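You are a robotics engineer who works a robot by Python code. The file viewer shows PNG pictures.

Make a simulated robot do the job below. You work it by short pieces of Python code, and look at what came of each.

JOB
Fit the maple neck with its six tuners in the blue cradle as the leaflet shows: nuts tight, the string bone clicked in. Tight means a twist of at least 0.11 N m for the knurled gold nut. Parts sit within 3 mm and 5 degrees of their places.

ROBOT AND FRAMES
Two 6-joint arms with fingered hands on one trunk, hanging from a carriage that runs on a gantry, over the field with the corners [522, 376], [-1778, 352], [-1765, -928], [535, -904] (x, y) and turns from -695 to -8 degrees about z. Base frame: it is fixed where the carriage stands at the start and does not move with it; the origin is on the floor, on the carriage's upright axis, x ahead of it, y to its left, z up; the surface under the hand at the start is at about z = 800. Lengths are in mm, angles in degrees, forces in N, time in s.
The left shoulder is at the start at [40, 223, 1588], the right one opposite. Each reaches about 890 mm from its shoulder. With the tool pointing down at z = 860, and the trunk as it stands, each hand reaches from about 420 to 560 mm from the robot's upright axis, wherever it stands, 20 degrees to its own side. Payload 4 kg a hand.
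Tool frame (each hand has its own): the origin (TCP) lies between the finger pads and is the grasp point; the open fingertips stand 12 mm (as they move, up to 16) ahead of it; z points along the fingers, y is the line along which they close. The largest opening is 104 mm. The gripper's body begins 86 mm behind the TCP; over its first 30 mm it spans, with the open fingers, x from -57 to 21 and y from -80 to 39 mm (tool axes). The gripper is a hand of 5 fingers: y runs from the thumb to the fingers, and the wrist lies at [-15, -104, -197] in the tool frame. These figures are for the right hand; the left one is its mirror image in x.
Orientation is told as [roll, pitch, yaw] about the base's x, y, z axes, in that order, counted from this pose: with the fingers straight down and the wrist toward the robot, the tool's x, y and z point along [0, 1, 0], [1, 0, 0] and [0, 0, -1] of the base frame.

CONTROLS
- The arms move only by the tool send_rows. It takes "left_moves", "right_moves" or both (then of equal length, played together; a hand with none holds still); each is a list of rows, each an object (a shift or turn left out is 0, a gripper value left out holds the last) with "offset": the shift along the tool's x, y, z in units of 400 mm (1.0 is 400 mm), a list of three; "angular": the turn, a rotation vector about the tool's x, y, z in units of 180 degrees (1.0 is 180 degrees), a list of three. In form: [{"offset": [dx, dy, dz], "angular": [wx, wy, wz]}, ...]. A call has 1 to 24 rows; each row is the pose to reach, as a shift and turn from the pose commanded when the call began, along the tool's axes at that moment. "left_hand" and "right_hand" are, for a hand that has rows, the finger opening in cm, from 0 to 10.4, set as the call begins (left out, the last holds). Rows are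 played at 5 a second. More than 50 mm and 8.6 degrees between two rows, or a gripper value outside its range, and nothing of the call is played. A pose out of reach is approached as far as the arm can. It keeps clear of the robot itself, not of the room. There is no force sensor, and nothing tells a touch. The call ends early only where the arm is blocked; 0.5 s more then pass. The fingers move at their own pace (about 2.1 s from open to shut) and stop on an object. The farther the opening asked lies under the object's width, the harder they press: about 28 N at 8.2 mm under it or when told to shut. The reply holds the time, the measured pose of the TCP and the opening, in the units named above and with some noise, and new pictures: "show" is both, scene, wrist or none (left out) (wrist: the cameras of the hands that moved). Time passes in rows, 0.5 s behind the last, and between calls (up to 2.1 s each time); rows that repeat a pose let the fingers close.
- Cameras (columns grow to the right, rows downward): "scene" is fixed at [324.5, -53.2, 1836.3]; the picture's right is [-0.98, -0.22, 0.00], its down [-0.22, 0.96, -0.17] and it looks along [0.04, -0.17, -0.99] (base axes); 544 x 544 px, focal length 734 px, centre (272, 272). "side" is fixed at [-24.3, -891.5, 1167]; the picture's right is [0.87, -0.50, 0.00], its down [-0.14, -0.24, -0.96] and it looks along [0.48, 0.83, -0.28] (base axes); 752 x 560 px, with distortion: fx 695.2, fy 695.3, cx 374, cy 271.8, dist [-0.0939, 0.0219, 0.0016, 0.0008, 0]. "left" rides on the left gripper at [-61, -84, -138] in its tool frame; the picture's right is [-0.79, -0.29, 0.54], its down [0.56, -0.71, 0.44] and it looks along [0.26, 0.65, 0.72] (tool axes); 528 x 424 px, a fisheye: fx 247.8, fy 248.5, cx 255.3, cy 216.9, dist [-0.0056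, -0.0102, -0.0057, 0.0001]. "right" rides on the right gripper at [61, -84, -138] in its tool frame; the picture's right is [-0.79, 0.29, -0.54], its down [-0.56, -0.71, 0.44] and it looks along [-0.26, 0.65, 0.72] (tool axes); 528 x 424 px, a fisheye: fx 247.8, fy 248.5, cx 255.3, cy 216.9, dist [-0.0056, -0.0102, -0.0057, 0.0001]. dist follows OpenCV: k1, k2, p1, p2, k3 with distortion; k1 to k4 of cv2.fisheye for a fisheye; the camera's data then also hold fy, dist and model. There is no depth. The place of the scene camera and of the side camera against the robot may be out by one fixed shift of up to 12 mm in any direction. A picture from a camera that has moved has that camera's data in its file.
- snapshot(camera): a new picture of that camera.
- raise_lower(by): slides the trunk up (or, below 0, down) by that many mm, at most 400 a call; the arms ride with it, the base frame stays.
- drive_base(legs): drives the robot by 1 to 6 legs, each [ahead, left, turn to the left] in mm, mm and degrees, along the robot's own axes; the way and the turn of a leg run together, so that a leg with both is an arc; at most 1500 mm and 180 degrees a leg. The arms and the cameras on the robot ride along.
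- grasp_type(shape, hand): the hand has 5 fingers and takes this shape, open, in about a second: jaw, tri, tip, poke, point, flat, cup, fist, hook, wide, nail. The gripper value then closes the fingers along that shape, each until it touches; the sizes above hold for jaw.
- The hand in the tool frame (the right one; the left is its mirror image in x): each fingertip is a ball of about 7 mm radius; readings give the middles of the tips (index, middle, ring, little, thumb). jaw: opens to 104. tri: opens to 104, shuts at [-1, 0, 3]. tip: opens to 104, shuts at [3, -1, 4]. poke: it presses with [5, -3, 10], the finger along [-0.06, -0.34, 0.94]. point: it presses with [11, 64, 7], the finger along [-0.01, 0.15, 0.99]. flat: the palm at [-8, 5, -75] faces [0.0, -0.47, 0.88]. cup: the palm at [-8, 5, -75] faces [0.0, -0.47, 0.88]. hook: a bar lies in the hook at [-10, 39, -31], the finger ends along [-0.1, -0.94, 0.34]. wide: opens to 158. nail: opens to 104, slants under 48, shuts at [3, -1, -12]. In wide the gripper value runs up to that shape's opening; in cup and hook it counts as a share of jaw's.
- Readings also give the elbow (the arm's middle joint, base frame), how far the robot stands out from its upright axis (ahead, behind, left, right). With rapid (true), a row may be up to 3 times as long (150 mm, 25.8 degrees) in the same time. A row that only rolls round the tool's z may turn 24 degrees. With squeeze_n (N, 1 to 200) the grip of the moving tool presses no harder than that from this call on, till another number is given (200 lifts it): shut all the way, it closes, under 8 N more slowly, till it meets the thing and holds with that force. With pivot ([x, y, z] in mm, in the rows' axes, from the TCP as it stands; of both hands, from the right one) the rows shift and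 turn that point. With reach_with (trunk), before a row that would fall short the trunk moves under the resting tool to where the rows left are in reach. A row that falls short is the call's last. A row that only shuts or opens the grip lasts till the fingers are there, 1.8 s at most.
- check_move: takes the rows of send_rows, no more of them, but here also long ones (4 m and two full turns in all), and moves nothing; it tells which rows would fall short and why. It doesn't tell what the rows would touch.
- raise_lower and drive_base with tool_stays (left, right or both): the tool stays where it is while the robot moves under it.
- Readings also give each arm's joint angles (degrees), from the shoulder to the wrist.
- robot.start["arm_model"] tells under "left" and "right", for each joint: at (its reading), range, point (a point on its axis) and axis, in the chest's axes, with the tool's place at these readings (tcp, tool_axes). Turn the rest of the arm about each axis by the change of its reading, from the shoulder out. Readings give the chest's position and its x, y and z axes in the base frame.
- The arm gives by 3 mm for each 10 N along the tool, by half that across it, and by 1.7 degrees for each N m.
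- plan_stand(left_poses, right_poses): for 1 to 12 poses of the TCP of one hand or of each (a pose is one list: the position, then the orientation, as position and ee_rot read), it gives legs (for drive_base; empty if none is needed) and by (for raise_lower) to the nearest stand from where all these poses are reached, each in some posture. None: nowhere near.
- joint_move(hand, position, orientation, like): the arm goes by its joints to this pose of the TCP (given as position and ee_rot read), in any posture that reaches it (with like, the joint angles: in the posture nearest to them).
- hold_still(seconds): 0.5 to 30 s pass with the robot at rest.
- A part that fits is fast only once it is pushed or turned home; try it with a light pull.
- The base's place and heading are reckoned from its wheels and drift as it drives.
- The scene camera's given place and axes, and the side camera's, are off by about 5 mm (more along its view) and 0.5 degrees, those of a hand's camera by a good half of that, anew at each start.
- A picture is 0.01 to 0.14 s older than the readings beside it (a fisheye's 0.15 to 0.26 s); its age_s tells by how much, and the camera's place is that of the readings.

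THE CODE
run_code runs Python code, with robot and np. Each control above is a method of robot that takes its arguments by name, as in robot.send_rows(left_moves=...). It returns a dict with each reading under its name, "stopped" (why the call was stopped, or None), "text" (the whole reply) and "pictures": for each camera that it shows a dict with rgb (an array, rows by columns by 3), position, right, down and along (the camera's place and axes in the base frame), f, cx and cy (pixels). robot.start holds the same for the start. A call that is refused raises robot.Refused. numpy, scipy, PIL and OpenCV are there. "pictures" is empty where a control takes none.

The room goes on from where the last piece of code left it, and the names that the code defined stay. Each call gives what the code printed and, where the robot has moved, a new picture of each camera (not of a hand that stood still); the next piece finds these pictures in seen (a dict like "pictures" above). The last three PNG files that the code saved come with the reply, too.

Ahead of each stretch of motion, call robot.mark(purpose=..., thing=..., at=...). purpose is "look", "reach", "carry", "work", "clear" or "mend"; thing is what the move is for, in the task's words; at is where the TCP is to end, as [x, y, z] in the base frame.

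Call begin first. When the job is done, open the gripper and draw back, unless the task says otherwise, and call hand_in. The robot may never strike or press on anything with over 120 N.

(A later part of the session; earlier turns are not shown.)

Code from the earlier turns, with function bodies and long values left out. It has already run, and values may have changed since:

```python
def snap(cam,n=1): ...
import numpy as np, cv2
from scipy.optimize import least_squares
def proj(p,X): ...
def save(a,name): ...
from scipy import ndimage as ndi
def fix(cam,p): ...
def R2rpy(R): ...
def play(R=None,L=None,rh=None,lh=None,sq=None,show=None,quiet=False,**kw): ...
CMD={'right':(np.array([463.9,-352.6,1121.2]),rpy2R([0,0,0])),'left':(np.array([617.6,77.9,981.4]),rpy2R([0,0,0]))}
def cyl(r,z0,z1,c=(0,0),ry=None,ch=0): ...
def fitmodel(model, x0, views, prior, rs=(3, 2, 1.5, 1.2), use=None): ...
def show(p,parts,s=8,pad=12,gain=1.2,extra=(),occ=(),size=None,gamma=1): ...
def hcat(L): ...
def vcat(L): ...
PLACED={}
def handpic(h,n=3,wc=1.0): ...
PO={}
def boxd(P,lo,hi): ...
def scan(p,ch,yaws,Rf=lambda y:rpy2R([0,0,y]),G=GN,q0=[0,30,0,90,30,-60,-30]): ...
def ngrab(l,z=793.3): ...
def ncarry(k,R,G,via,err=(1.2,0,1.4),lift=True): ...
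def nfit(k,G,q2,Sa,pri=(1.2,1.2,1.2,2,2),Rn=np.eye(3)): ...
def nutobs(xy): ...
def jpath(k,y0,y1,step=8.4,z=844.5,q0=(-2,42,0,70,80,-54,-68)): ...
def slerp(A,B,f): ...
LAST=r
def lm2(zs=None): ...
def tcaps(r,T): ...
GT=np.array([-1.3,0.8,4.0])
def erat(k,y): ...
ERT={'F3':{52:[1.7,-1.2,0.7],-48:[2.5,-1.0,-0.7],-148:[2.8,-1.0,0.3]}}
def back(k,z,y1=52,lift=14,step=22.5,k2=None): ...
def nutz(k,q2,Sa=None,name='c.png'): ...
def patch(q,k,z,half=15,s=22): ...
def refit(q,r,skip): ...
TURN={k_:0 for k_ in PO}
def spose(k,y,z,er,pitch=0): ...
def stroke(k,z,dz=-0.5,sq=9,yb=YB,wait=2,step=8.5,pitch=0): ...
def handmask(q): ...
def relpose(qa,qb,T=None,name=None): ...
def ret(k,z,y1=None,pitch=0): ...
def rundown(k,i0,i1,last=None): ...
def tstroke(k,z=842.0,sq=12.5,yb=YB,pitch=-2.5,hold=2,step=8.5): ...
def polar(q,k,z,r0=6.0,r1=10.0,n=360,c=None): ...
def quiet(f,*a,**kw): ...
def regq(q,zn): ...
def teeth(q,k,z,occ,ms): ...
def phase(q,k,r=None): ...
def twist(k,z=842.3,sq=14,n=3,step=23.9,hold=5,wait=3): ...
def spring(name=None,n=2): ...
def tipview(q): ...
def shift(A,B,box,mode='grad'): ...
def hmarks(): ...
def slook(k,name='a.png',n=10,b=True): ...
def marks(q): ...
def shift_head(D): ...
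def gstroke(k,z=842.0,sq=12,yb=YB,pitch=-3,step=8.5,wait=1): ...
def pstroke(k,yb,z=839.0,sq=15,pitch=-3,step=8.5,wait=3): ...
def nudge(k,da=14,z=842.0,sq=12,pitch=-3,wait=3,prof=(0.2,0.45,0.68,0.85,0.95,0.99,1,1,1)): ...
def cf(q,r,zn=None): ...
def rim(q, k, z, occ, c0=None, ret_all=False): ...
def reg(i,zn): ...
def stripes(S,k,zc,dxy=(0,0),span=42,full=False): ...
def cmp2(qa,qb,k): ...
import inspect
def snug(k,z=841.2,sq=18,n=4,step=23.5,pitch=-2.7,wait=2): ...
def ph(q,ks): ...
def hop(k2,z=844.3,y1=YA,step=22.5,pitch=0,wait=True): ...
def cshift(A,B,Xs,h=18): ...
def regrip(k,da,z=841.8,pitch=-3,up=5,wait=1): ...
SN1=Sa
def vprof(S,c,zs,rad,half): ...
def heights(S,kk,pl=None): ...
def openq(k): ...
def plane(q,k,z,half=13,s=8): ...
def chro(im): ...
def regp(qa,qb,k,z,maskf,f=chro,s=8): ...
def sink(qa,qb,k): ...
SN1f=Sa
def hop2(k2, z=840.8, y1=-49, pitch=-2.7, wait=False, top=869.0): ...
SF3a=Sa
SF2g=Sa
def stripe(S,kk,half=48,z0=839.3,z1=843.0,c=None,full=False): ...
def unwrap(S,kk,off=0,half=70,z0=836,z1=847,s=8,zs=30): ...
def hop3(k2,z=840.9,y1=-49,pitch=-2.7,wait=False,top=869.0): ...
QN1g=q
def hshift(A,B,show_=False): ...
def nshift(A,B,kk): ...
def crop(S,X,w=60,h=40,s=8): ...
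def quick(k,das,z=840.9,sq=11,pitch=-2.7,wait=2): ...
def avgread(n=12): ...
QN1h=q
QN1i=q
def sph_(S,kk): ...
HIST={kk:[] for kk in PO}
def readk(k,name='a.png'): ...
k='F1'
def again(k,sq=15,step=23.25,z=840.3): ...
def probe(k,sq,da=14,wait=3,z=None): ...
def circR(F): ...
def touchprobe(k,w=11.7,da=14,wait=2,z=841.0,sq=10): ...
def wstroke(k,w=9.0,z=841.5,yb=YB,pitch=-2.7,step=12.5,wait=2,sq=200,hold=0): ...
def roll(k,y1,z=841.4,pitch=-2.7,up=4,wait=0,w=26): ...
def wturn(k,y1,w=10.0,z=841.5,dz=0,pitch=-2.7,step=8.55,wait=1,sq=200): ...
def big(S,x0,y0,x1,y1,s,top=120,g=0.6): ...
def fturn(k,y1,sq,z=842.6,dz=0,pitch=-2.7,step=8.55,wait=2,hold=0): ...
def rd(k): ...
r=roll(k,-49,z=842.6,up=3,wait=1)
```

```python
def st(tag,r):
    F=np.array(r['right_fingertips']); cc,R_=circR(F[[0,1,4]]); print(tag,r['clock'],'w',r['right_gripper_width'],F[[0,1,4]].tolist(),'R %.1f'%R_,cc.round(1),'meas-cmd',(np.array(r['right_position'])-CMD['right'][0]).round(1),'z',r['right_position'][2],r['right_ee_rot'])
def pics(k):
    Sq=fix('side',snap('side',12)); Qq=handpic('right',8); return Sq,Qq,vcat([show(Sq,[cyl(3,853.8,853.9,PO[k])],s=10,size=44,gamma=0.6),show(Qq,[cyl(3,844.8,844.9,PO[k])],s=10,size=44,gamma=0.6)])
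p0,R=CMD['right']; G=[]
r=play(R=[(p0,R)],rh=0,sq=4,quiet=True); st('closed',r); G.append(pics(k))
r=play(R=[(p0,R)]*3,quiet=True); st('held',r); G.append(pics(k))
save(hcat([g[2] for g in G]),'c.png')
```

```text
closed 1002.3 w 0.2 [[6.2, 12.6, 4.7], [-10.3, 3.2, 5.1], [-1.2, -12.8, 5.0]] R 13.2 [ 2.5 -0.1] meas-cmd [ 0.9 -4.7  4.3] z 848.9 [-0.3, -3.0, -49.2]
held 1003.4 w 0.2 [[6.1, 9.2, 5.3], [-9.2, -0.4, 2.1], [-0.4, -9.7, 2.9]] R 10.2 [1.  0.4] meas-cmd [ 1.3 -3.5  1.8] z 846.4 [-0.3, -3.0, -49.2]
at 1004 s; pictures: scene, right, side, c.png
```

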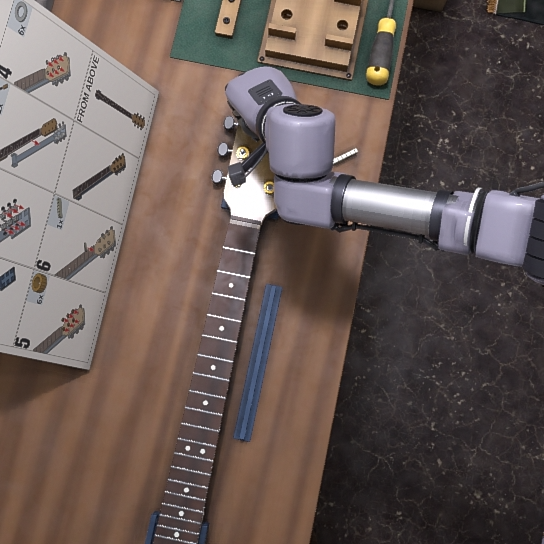

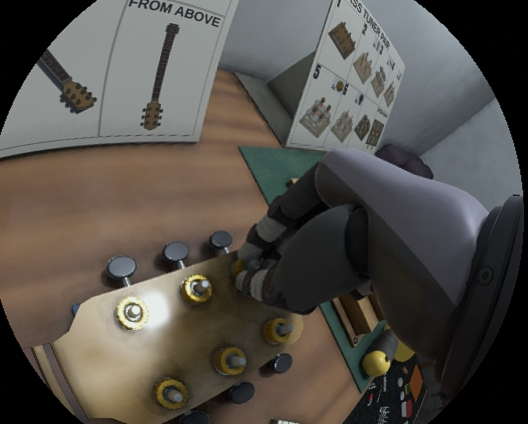

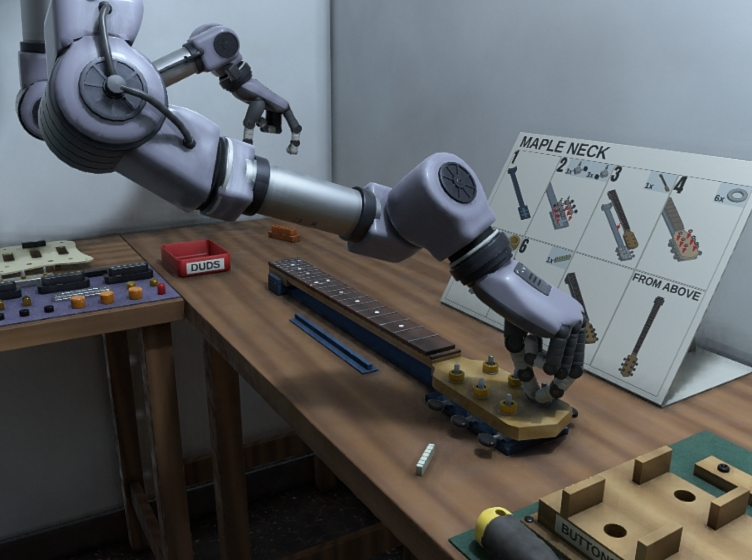

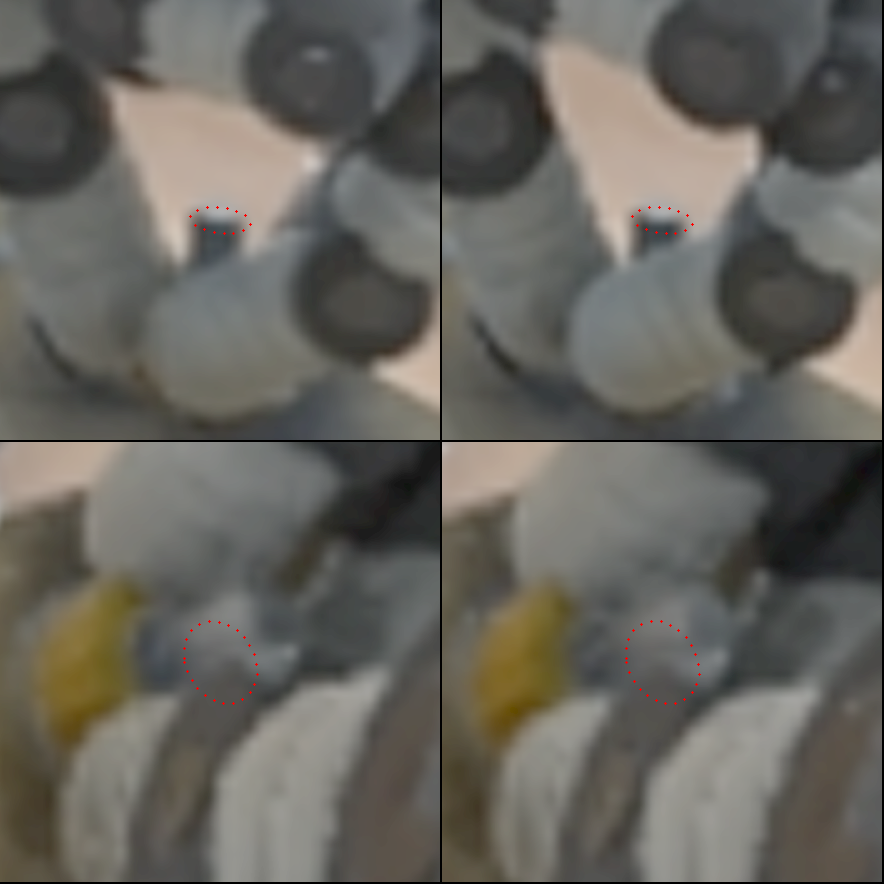

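```python
ims=[]
for i in range(6):
    r=robot.hold_still(seconds=0.5); st('rest',r)
    a=snap('side',1); u=proj(fix('side',a),np.array([np.r_[PO[k],848]]))[0].astype(int); b=snap('right',1)
    ims.append(vcat([big(a,u[0]-20,u[1]-20,u[0]+20,u[1]+20,6,top=150),big(b,225,240,285,300,4,top=170,g=0.7)]))
save(hcat(ims),'c.png')
```

```text
rest 1004.6 w 0.2 [[6.1, 9.2, 5.3], [-9.2, -0.4, 2.1], [-0.4, -9.7, 2.9]] R 10.2 [1.  0.4] meas-cmd [ 1.1 -3.2  1.8] z 846.4 [-0.3, -3.0, -49.2]
rest 1005.2 w 0.2 [[6.1, 9.2, 5.3], [-9.2, -0.4, 2.1], [-0.4, -9.7, 2.9]] R 10.2 [1.  0.4] meas-cmd [ 1.2 -3.2  1.9] z 846.5 [-0.3, -3.0, -49.2]
rest 1005.7 w 0.2 [[6.1, 9.2, 5.3], [-10.7, -0.7, 2.0], [-0.4, -9.7, 2.9]] R 10.5 [-0.3  0.8] meas-cmd [ 1.1 -3.4  1.8] z 846.4 [-0.3, -3.0, -49.2]
rest 1006.3 w 0.2 [[6.1, 9.2, 5.3], [-10.7, -0.7, 2.0], [-0.4, -9.7, 2.9]] R 10.5 [-0.3  0.8] meas-cmd [ 0.8 -3.3  1.9] z 846.5 [-0.3, -3.0, -49.2]
rest 1006.8 w 0.2 [[6.1, 9.2, 5.3], [-10.7, -0.7, 2.0], [-0.4, -9.7, 2.9]] R 10.5 [-0.3  0.8] meas-cmd [ 1.  -3.6  1.9] z 846.5 [-0.4, -3.1, -49.1]
rest 1007.3 w 0.2 [[6.1, 9.2, 5.3], [-10.7, -0.7, 2.0], [-0.4, -9.7, 2.9]] R 10.5 [-0.3  0.8] meas-cmd [ 0.9 -3.3  1.7] z 846.3 [-0.4, -3.1, -49.1]
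at 1008 s; pictures: scene, side, c.png
```

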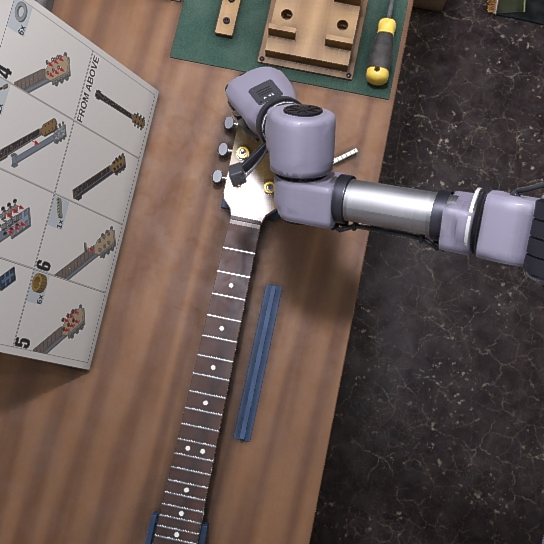

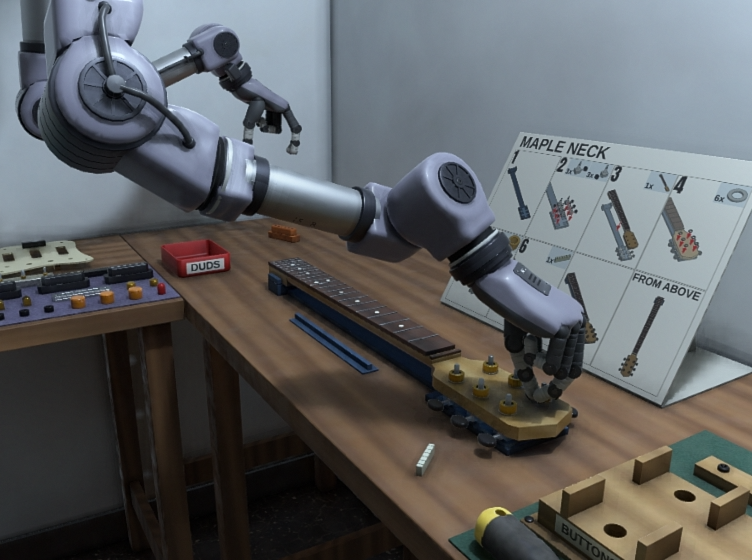

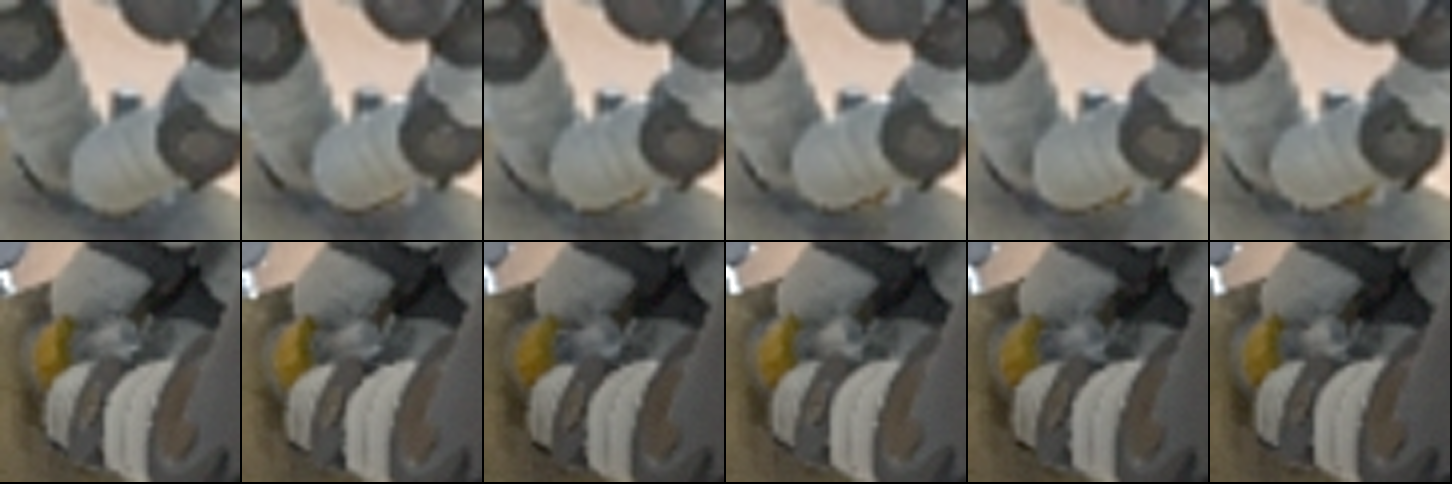

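```python
def feat(S,f):
    A=S['rgb'].astype(float); return f(A)
fch=lambda A:(A[...,0]+A[...,1]-2*A[...,2])/(A.sum(2)+20)
frb=lambda A:(A[...,0]-A[...,2])/(A.sum(2)+20)
def sh2(a,b,box):
    x0,y0,x1,y1=box; yy,xx=np.mgrid[y0:y1,x0:x1].astype(float); t=a[y0:y1,x0:x1].ravel(); sub=b[y0-8:y1+8,x0-8:x1+8]; bs=ndi.spline_filter(sub,order=3)
    def e(d):
        w=ndi.map_coordinates(bs,[yy-y0+8+d[1],xx-x0+8+d[0]],order=3,prefilter=False).ravel(); B=np.c_[w,np.ones_like(w)]; return B@np.linalg.lstsq(B,t,rcond=None)[0]-t
    s=least_squares(e,[0.01,0.01],x_scale=1); return s.x,1-np.var(s.fun)/np.var(t)
def series(k,Ss):
    u=np.round(proj(Ss[0],np.array([np.r_[PO[k],843.0]]))[0]).astype(int); v=np.round(proj(Ss[0],np.array([np.r_[PO[k],853.9]]))[0]).astype(int); n=len(Ss)
    N=[feat(S,fch) for S in Ss]; Pp=[feat(S,frb) for S in Ss]; D=np.zeros((n,n,3,2))
    for i in range(n):
        for j in range(n):
            if i!=j: D[i,j,0]=sh2(N[i],N[j],(u[0]-6,u[1]-2,u[0]+7,u[1]+4))[0]; D[i,j,1]=sh2(Pp[i],Pp[j],(v[0]-5,v[1]-4,v[0]+6,v[1]+4))[0]; D[i,j,2]=sh2(N[i],N[j],(u[0]-6,u[1]+5,u[0]+7,u[1]+11))[0]
    return (D.mean(0)-D.mean(1))/2
Hh=HIST['F1']; X=series('F1',[h[1] for h in Hh]); ang=[1166,1257,1271]+[h[3] for h in Hh[3:]]
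for a,h,x in zip(ang,Hh,X): print('%5.0f'%a,'phase %4.1f'%h[0][0],'nut top',x[0].round(2),'bottom',x[2].round(2),'post',x[1].round(2),' nut-post %.2f  bottom-post %.2f'%(x[0,1]-x[1,1],x[2,1]-x[1,1]))
save(vcat([hcat([big(h[1],528,375,560,410,7,top=150) for h in Hh[i:i+6]]) for i in (0,6)]),'a.png')
```

```text
1166 phase  4.1 nut top [0.57 0.09] bottom [0.39 0.08] post [0.44 0.17]  nut-post -0.08  bottom-post -0.09
 1257 phase 18.6 nut top [-0.36 -0.15] bottom [-0.39 -0.1 ] post [-0.34 -0.1 ]  nut-post -0.05  bottom-post 0.00
 1271 phase  6.6 nut top [-0.17 -0.09] bottom [-0.27 -0.12] post [-0.24 -0.01]  nut-post -0.08  bottom-post -0.11
 1365 phase 13.7 nut top [-0.17  0.29] bottom [0.08 0.26] post [-0.07  0.14]  nut-post 0.14  bottom-post 0.12
 1459 phase 17.9 nut top [-0.67  0.04] bottom [-0.03  0.07] post [-0.58  0.  ]  nut-post 0.03  bottom-post 0.07
 1553 phase  5.1 nut top [0.17 0.25] bottom [-0.05  0.2 ] post [0.17 0.03]  nut-post 0.22  bottom-post 0.17
 1567 phase 11.9 nut top [0.62 0.14] bottom [0.37 0.08] post [0.57 0.1 ]  nut-post 0.04  bottom-post -0.02
 1581 phase 19.8 nut top [0.26 0.15] bottom [0.09 0.17] post [0.23 0.06]  nut-post 0.09  bottom-post 0.10
 1953 phase  8.2 nut top [ 0.01 -0.02] bottom [-0.05 -0.03] post [ 0.05 -0.23]  nut-post 0.22  bottom-post 0.20
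 1961 phase 16.5 nut top [0.56 0.07] bottom [0.41 0.13] post [0.51 0.07]  nut-post 0.00  bottom-post 0.06
 1777 phase  6.7 nut top [-0.12 -0.76] bottom [-0.03 -0.75] post [-0.1  -0.15]  nut-post -0.61  bottom-post -0.61
 1957 phase  9.0 nut top [-0.7  -0.01] bottom [-0.51  0.01] post [-0.64 -0.09]  nut-post 0.08  bottom-post 0.10
at 1008 s; pictures: a.png
```

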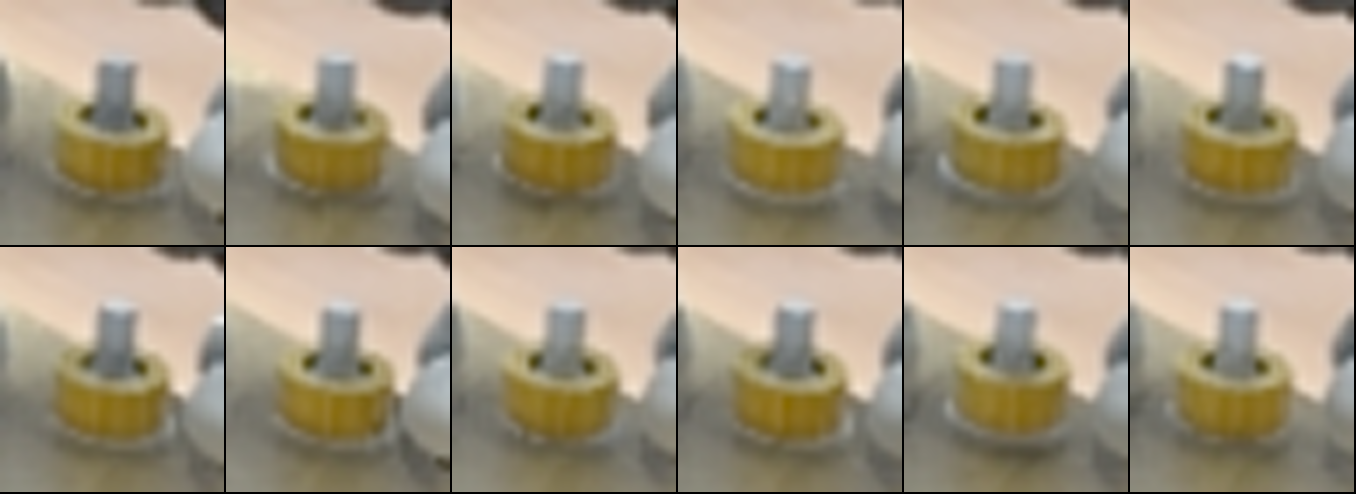

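```python
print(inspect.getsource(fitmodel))
TN={'F1':'T2','F2':'T1','F3':'T3','N1':'T4','N2':'T5','N3':'T6'}
def bpatch(q,kk,s=9,z=819.0):
    c=PLACED[TN[kk]][3].mean(0); g=(np.arange(36*s)+0.5)/s-18; X,Y=np.meshgrid(g,-g); P=np.c_[c[0]+X.ravel(),c[1]+Y.ravel(),np.full(X.size,z)]
    uv=proj(q,P).reshape(X.shape+(2,)).astype(np.float32); a=cv2.remap(q['rgb'].astype(np.float32),uv[...,0],uv[...,1],cv2.INTER_CUBIC); a=np.ascontiguousarray((np.clip(a/200,0,1)**0.7*255).astype(np.uint8))
    cv2.ellipse(a,(18*s,18*s),(int(7.8*s),int(10.4*s)),0,0,360,(255,0,0),1); return a
qs=[h[2] for h in HIST['F1'] if h[2] is not None]; print(len(qs),[h[3] for h in HIST['F1'] if h[2] is not None])
save(vcat([hcat([bpatch(q,'F1',8) for q in qs[i:i+5]]) for i in (0,5)]+[hcat([bpatch(q,'F2',8) for q in qs[5:10]])]),'a.png')
```

```text
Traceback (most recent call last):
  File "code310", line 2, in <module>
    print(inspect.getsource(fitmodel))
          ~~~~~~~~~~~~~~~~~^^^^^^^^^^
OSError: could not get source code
at 1008 s; pictures: none, as the robot has not moved
```

```python
TN={'F1':'T2','F2':'T1','F3':'T3','N1':'T4','N2':'T5','N3':'T6'}
def bpatch(q,kk,s=9,z=819.0):
    c=PLACED[TN[kk]][3].mean(0); g=(np.arange(36*s)+0.5)/s-18; X,Y=np.meshgrid(g,-g); P=np.c_[c[0]+X.ravel(),c[1]+Y.ravel(),np.full(X.size,z)]
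    uv=proj(q,P).reshape(X.shape+(2,)).astype(np.float32); a=cv2.remap(q['rgb'].astype(np.float32),uv[...,0],uv[...,1],cv2.INTER_CUBIC); a=np.ascontiguousarray((np.clip(a/200,0,1)**0.7*255).astype(np.uint8))
    cv2.ellipse(a,(18*s,18*s),(int(7.8*s),int(10.4*s)),0,0,360,(255,0,0),1); return a
qs=[h[2] for h in HIST['F1'] if h[2] is not None]; print(len(qs),[h[3] for h in HIST['F1'] if h[2] is not None])
save(vcat([hcat([bpatch(q,'F1',8) for q in qs[i:i+5]]) for i in (0,5)]+[hcat([bpatch(q,'F2',8) for q in qs[5:10]])]),'a.png')
```

```text
10 [np.float64(1271.0), np.float64(1365.0), np.float64(1459.0), np.float64(1553.0), np.float64(1567.0), np.float64(1581.0), np.float64(1953.0), np.float64(1961.0), np.float64(1777.0), np.float64(1957.0)]
at 1008 s; pictures: a.png
```

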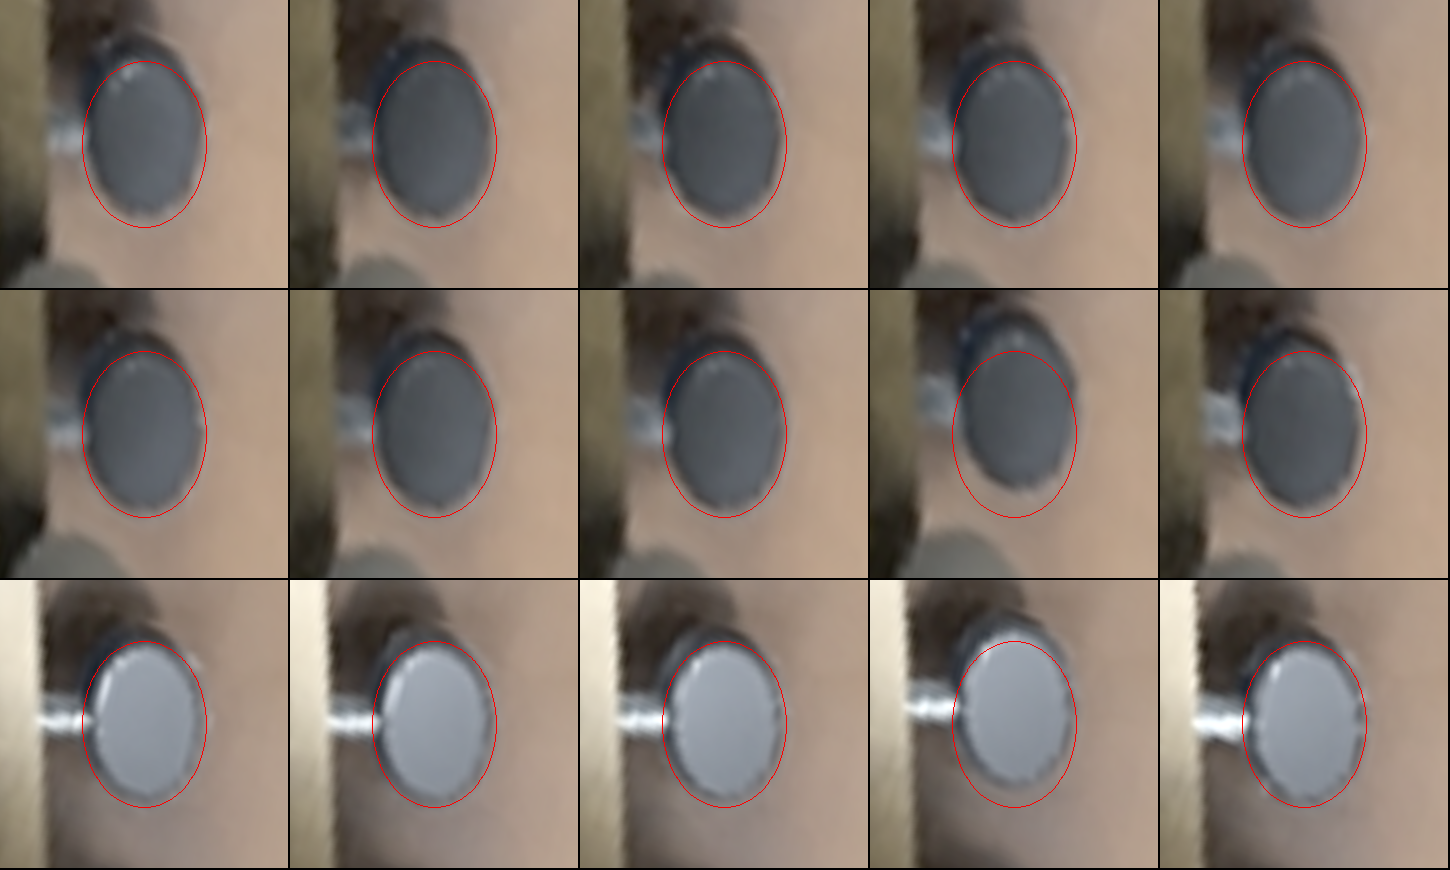

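```python
robot.mark(purpose='work',thing='knurled gold nut',at=[*PO[k],851.0])
GT[:]=[-1.6,0.8,4.0]; SP=lambda y,z,pit=-2.7:spose(k,y,z,erat(k,y),pit)
p0,R=CMD['right']
r=play(R=[(p0,R),SP(-43,846.5),SP(-36,852.5),SP(-35.7,853)],rh=22,quiet=True); st('up',r)
P=[SP(-35.7,853),SP(-37,849),SP(-39,845),SP(-42,841.8)]+[SP(-42-8.4*i,841.5) for i in range(1,9)]
r=play(R=P,rh=0,sq=25,quiet=True); st('pressed',r); TURN[k]+=70; g=pics(k); save(g[2],'c.png')
```

```text
up 1009.5 w 22.2 [[6.8, 17.8, 3.8], [-9.5, 18.3, 4.6], [0.4, -19.4, 2.8]] R 19.7 [-1.9  0.1] meas-cmd [ 3.6 -3.9  0.5] z 855.5 [-0.1, -2.9, -35.9]
pressed 1013.7 w 0.0 [[5.0, -5.8, 0.4], [-10.2, -2.4, 0.3], [-2.4, -3.7, 0.9]] R 70.1 [-17.8 -72.1] meas-cmd [2.  1.5 7.6] z 851.3 [-0.1, -2.9, -109.3]
at 1014 s; pictures: scene, right, side, c.png
```

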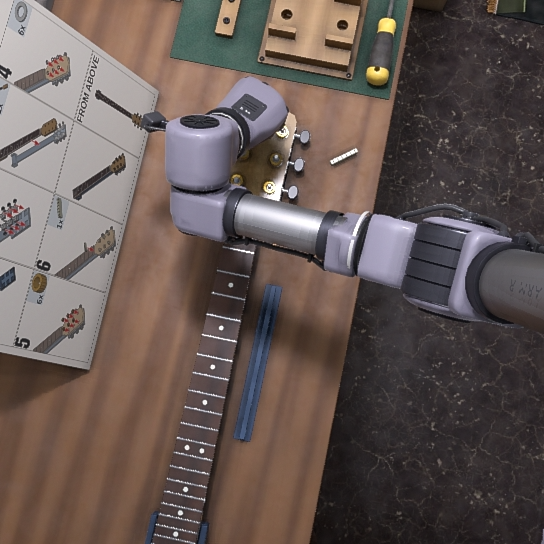

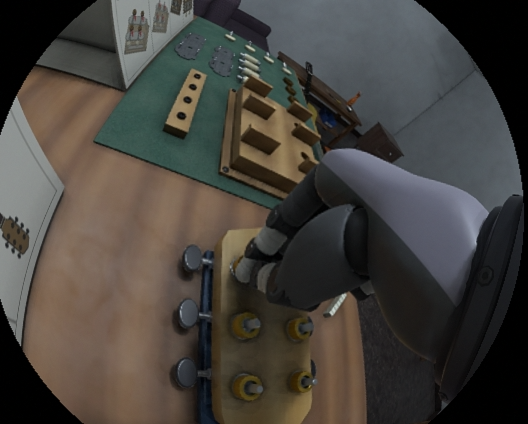

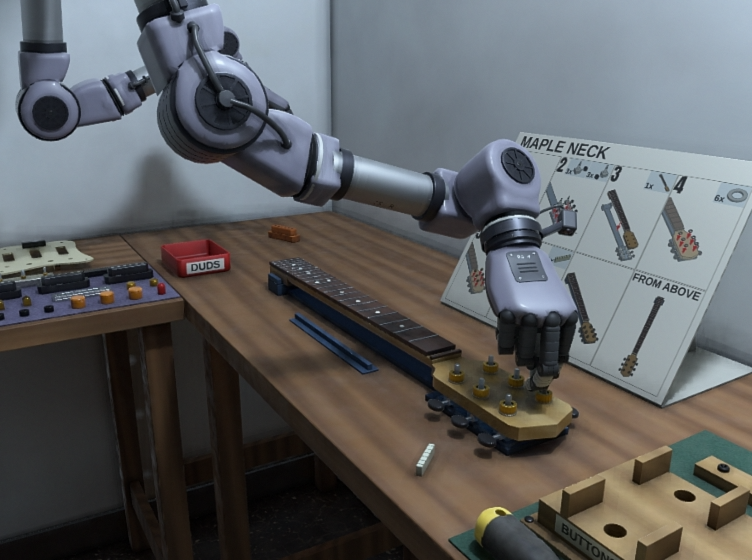

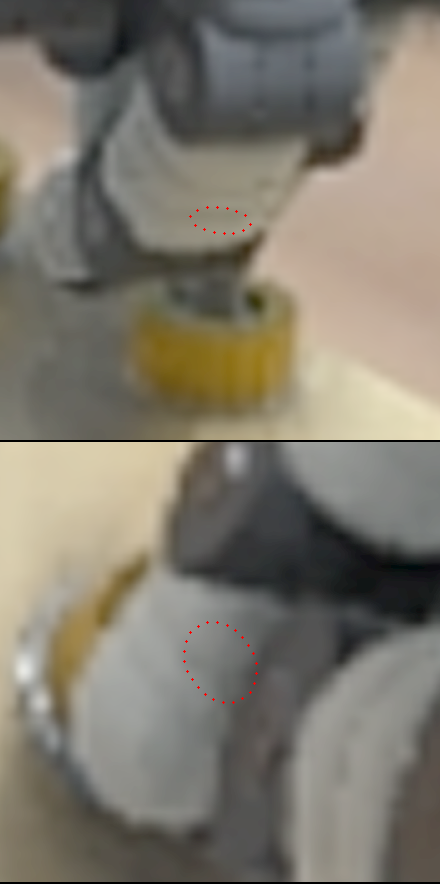

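```python
p0,R=CMD['right']; y0=R2rpy(R)[2]
r=play(R=[SP(y0-3,847),SP(y0-8,850),SP(y0-11,851)],rh=26,quiet=True); st('open',r)
k='N1'; ERT['N1']={52:[1.0,-2.6,1.3],-48:[2.0,-2.3,2.2],-148:[2.2,-2.6,2.2]}
P=hop3(k,z=841.9,y1=-52); r=play(R=P,rh=26,quiet=True); st('at N1',r)
q,Sa=rd(k); ph(q,['F1','F2','F3','N2','N3'])
q,Sa=touchprobe(k,w=11.7,da=8,z=841.9)
```

```text
open 1014.8 w 26.4 [[7.4, 20.6, 3.8], [-10.1, 20.2, 4.8], [-0.3, -21.3, 2.8]] R 21.8 [-0.9  0.5] meas-cmd [-0.2 -2.6  0.3] z 853.5 [0.3, -3.0, -120.4]
at N1 1017.0 w 27.0 [[6.3, 20.1, 3.6], [-10.1, 20.2, 4.8], [-0.3, -21.3, 2.8]] R 21.6 [-2.   0.2] meas-cmd [ 2.6 -2.1  3.2] z 846.9 [0.0, -3.1, -52.2]
camfit [ 0.24 -0.85  0.34 -0.07  0.19 -0.36] [0.05 0.05 0.12 0.08 0.07 0.04] 0.72 tcp-cmd [ 2.01 -2.09  2.46]
 yaw -52 nut in tool [-1.71  0.92  5.18] tips [[6.3, 20.1, 3.6], [-10.1, 20.2, 4.8], [-0.3, -21.3, 2.8]] r [20.7 21.  22.4] z [843.5 842.4 842.3]
  open z 846.9 stripe [0.6, 17.9, 16.8, 7.5, 4.8] amp 0.024 0.21 change -2.7, follow -15.0 top-post -10.01
   N1 nut (array([0.64, 0.22]), np.float32(0.97)) post (array([0.59, 0.27]), np.float32(0.97))
   F1 phase 6.9 amp 0.09 sd 0.8 [0.77 0.46]
   F2 phase 3.6 amp 0.11 sd 0.7 [0.11 0.01]
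   F3 phase 19.2 amp 0.14 sd 0.6 [-0.28  0.16]
   N2 phase 4.7 amp 0.12 sd 0.7 [-0.27 -0.02]
   N3 phase 19.1 amp 0.11 sd 1.2 [-0.03  0.3 ]
touch N1 11.7 None w 8.9 [[6.4, 10.0, 2.8], [-10.1, 10.8, 3.5], [-0.2, -11.8, 2.0]] (array([-2.32,  0.74]), np.float64(12.718074159897684)) meas-cmd [ 2.3 -2.1  3.2] [0.1, -2.6, -59.9] 1023.9
camfit [ 0.98 -1.98 -0.74 -0.09 -0.22 -0.38] [0.06 0.06 0.13 0.09 0.08 0.05] 0.75 tcp-cmd [ 2.37 -4.34  1.04]
 yaw -53 nut in tool [-0.65 -1.    3.65] tips [[6.8, 19.8, 3.5], [-9.7, 20.3, 3.9], [-0.3, -21.2, 3.1]] r [22.1 23.1 20.2] z [842.2 841.8 840.6]
  stripe N1 [0.6, 17.9, 16.8, 7.5, 4.8, 5.7] (np.float64(5.7), np.float64(0.02), np.float64(0.25))
at 1027 s; pictures: scene, right, side, c.png
```

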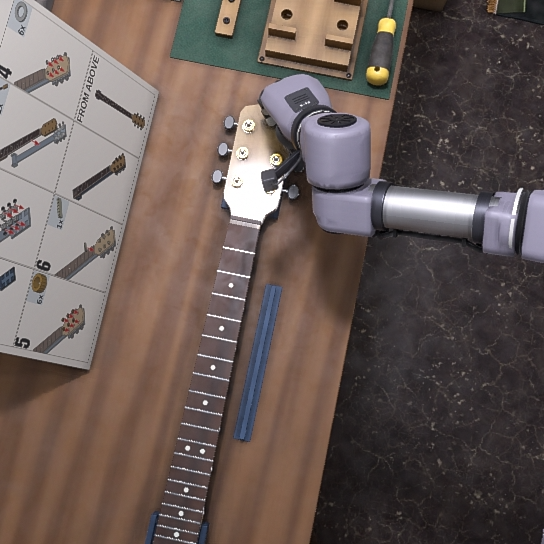

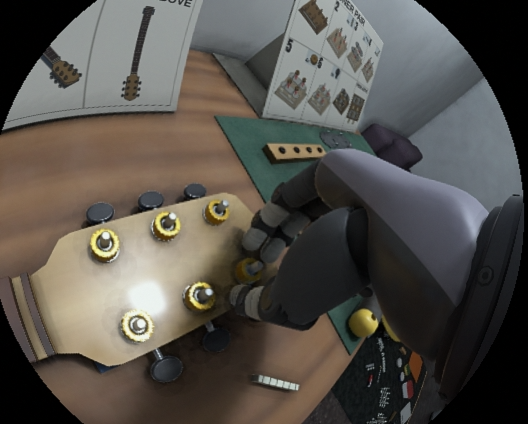

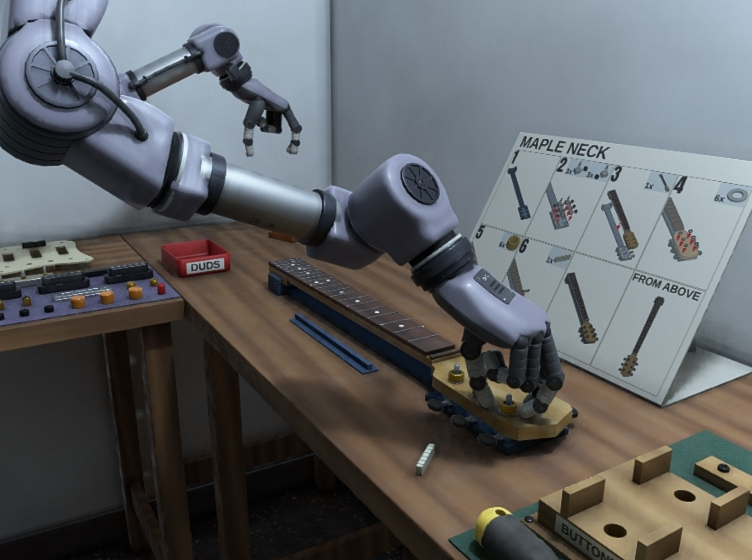

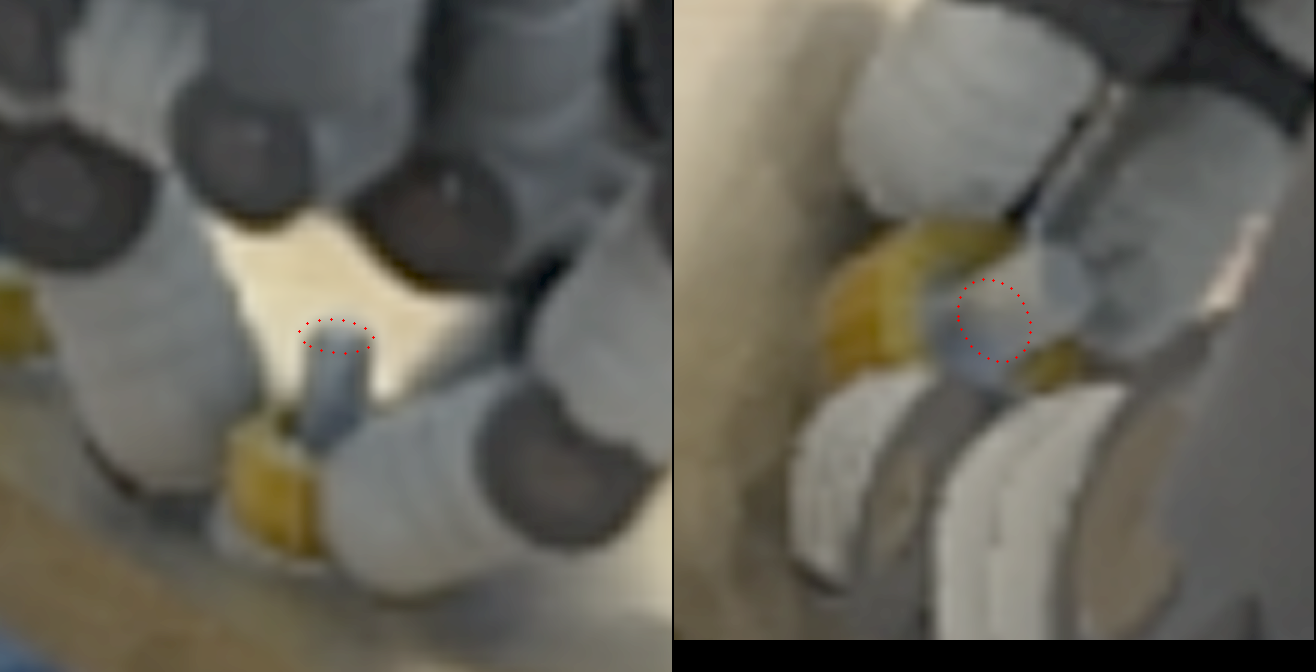

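```python
Hn=HIST['N1']; SSn=[SN1,SN1f]+[h[1] for h in Hn]; X=series('N1',SSn)
lum=lambda A:np.log(A.sum(2)+30)
def headser(Ss,X3,w,h,f=frb):
    u=np.round(proj(Ss[0],np.array([X3]))[0]).astype(int); n=len(Ss); N=[feat(S,f) for S in Ss]; D=np.zeros((n,n,2))
    for i in range(n):
        for j in range(n):
            if i!=j: D[i,j]=sh2(N[i],N[j],(u[0]-w,u[1]-h,u[0]+w,u[1]+h))[0]
    return (D.mean(0)-D.mean(1))/2,u
A1,u1=headser(SSn,[402,-452,822.],12,6); A2,u2=headser(SSn,[443,-456,826.],10,8); print(u1,u2)
for x,a,b in zip(X,A1,A2): print('nut top',x[0].round(2),'bottom',x[2].round(2),'post',x[1].round(2),' nut-post %.2f'%((x[0,1]+x[2,1])/2-x[1,1]),'head',a.round(2),b.round(2))
qN=[QN1g,QN1h,QN1i]+[h[2] for h in Hn[3:]]; qF=[h[2] for h in HIST['F1'] if h[2] is not None]
def own(q,kk):
    c=PO[kk]+rim(q,kk,844.8,tcaps(q['rd'],q['T']))[3]*0; return patch(q,kk,845,half=13,s=11)
save(vcat([hcat([own(q,'N1') for q in qN[:5]]),hcat([own(q,'F1') for q in qF[:5]]),hcat([own(q,'F1') for q in qF[5:]])]),'a.png')
Sx=fix('side',snap('side',4)); save(hcat([big(S,u[0]-18,u[1]-22,u[0]+18,u[1]+16,12,top=140) for S,u in ((Hn[-1][1],np.round(proj(Sx,np.array([np.r_[PO['N1'],843]]))[0]).astype(int)),(HIST['F1'][-1][1],np.round(proj(Sx,np.array([np.r_[PO['F1'],843]]))[0]).astype(int)),(SF2g,np.round(proj(Sx,np.array([np.r_[PO['F2'],843]]))[0]).astype(int)))]),'b.png')
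```

```text
[532 437] [566 425]
nut top [-0.01 -0.39] bottom [ 0.28 -0.29] post [ 0.2  -0.27]  nut-post -0.07 head [-0.    0.02] [-0.02 -0.  ]
nut top [0.02 0.06] bottom [0.22 0.1 ] post [0.03 0.2 ]  nut-post -0.12 head [-0.27 -0.09] [-0.06 -0.03]
nut top [-0.03 -0.04] bottom [-0.35 -0.07] post [-0.06 -0.23]  nut-post 0.18 head [ 0.04 -0.12] [ 0.02 -0.04]
nut top [0.03 0.02] bottom [-0.15 -0.04] post [ 0.08 -0.06]  nut-post 0.05 head [ 0.28 -0.1 ] [ 0.03 -0.06]
nut top [0.2  0.07] bottom [-0.12  0.06] post [ 0.26 -0.08]  nut-post 0.15 head [ 0.23 -0.16] [ 0.02 -0.08]
nut top [-0.63 -0.02] bottom [-0.59 -0.11] post [-0.74 -0.01]  nut-post -0.05 head [-0.14  0.09] [-0.    0.01]
nut top [-0.06  0.2 ] bottom [0.14 0.23] post [-0.2   0.37]  nut-post -0.15 head [-0.14  0.32] [0.01 0.23]
nut top [0.48 0.09] bottom [0.57 0.12] post [0.42 0.09]  nut-post 0.02 head [-0.01  0.03] [ 0.   -0.03]
at 1027 s; pictures: a.png, b.png
```

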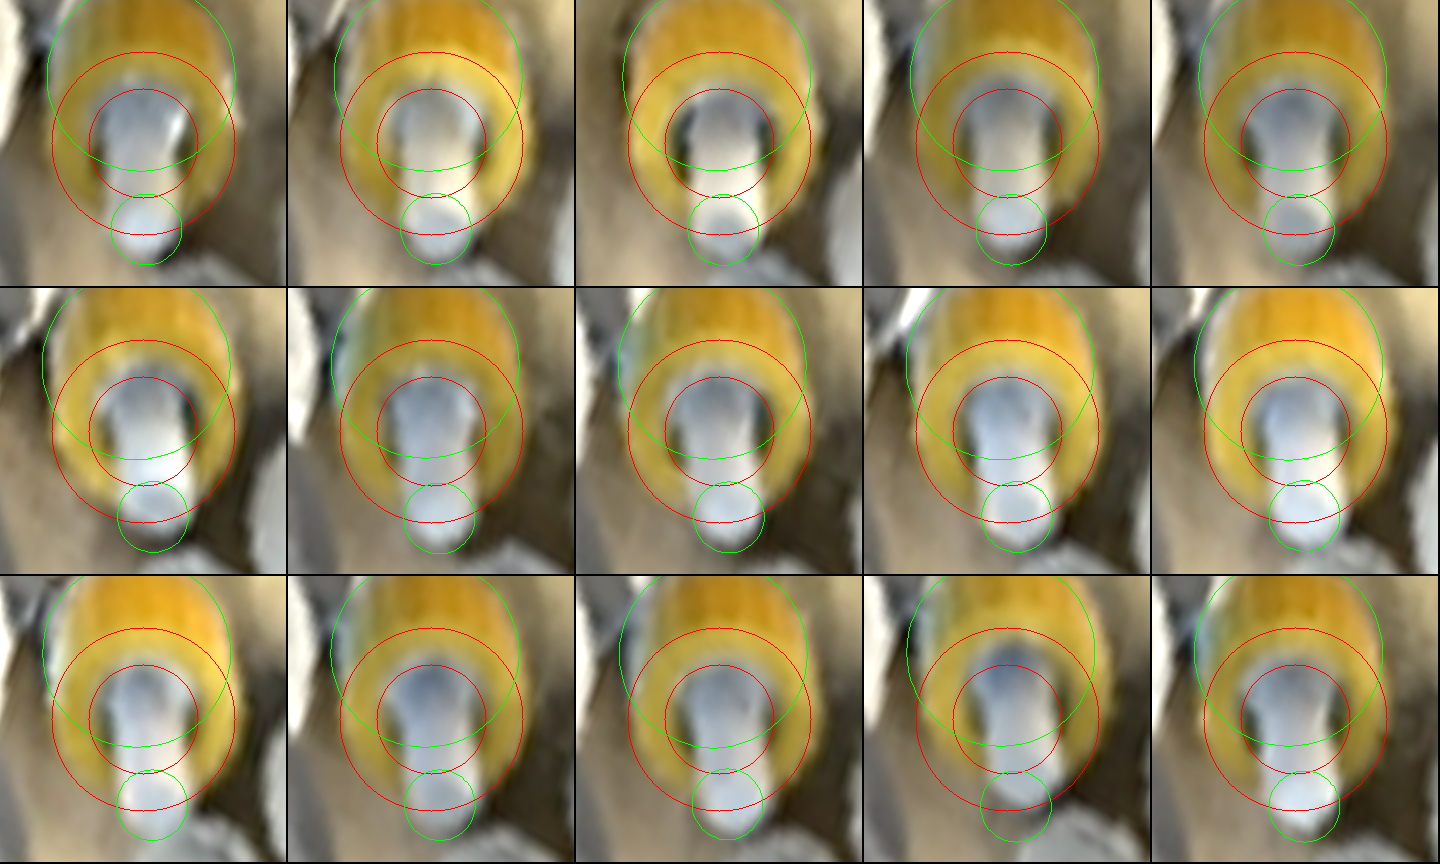

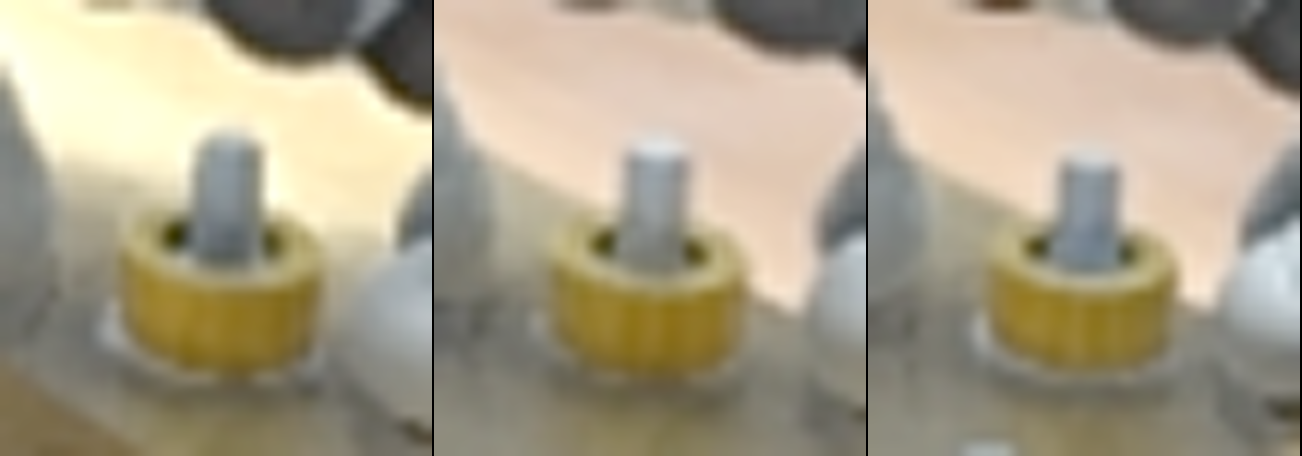

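```python
import inspect
a=robot.snapshot(camera='scene')['pictures']['scene']; b=robot.snapshot(camera='side')['pictures']['side']; c=robot.snapshot(camera='right')['pictures']['right']
from PIL import Image
Image.fromarray(a['rgb']).resize((1088,1088),Image.LANCZOS).save('a.png'); Image.fromarray(b['rgb']).resize((1504,1120),Image.LANCZOS).save('b.png'); Image.fromarray(c['rgb']).resize((1056,848),Image.LANCZOS).save('c.png')
```

```text
at 1027 s; pictures: a.png, b.png, c.png
```

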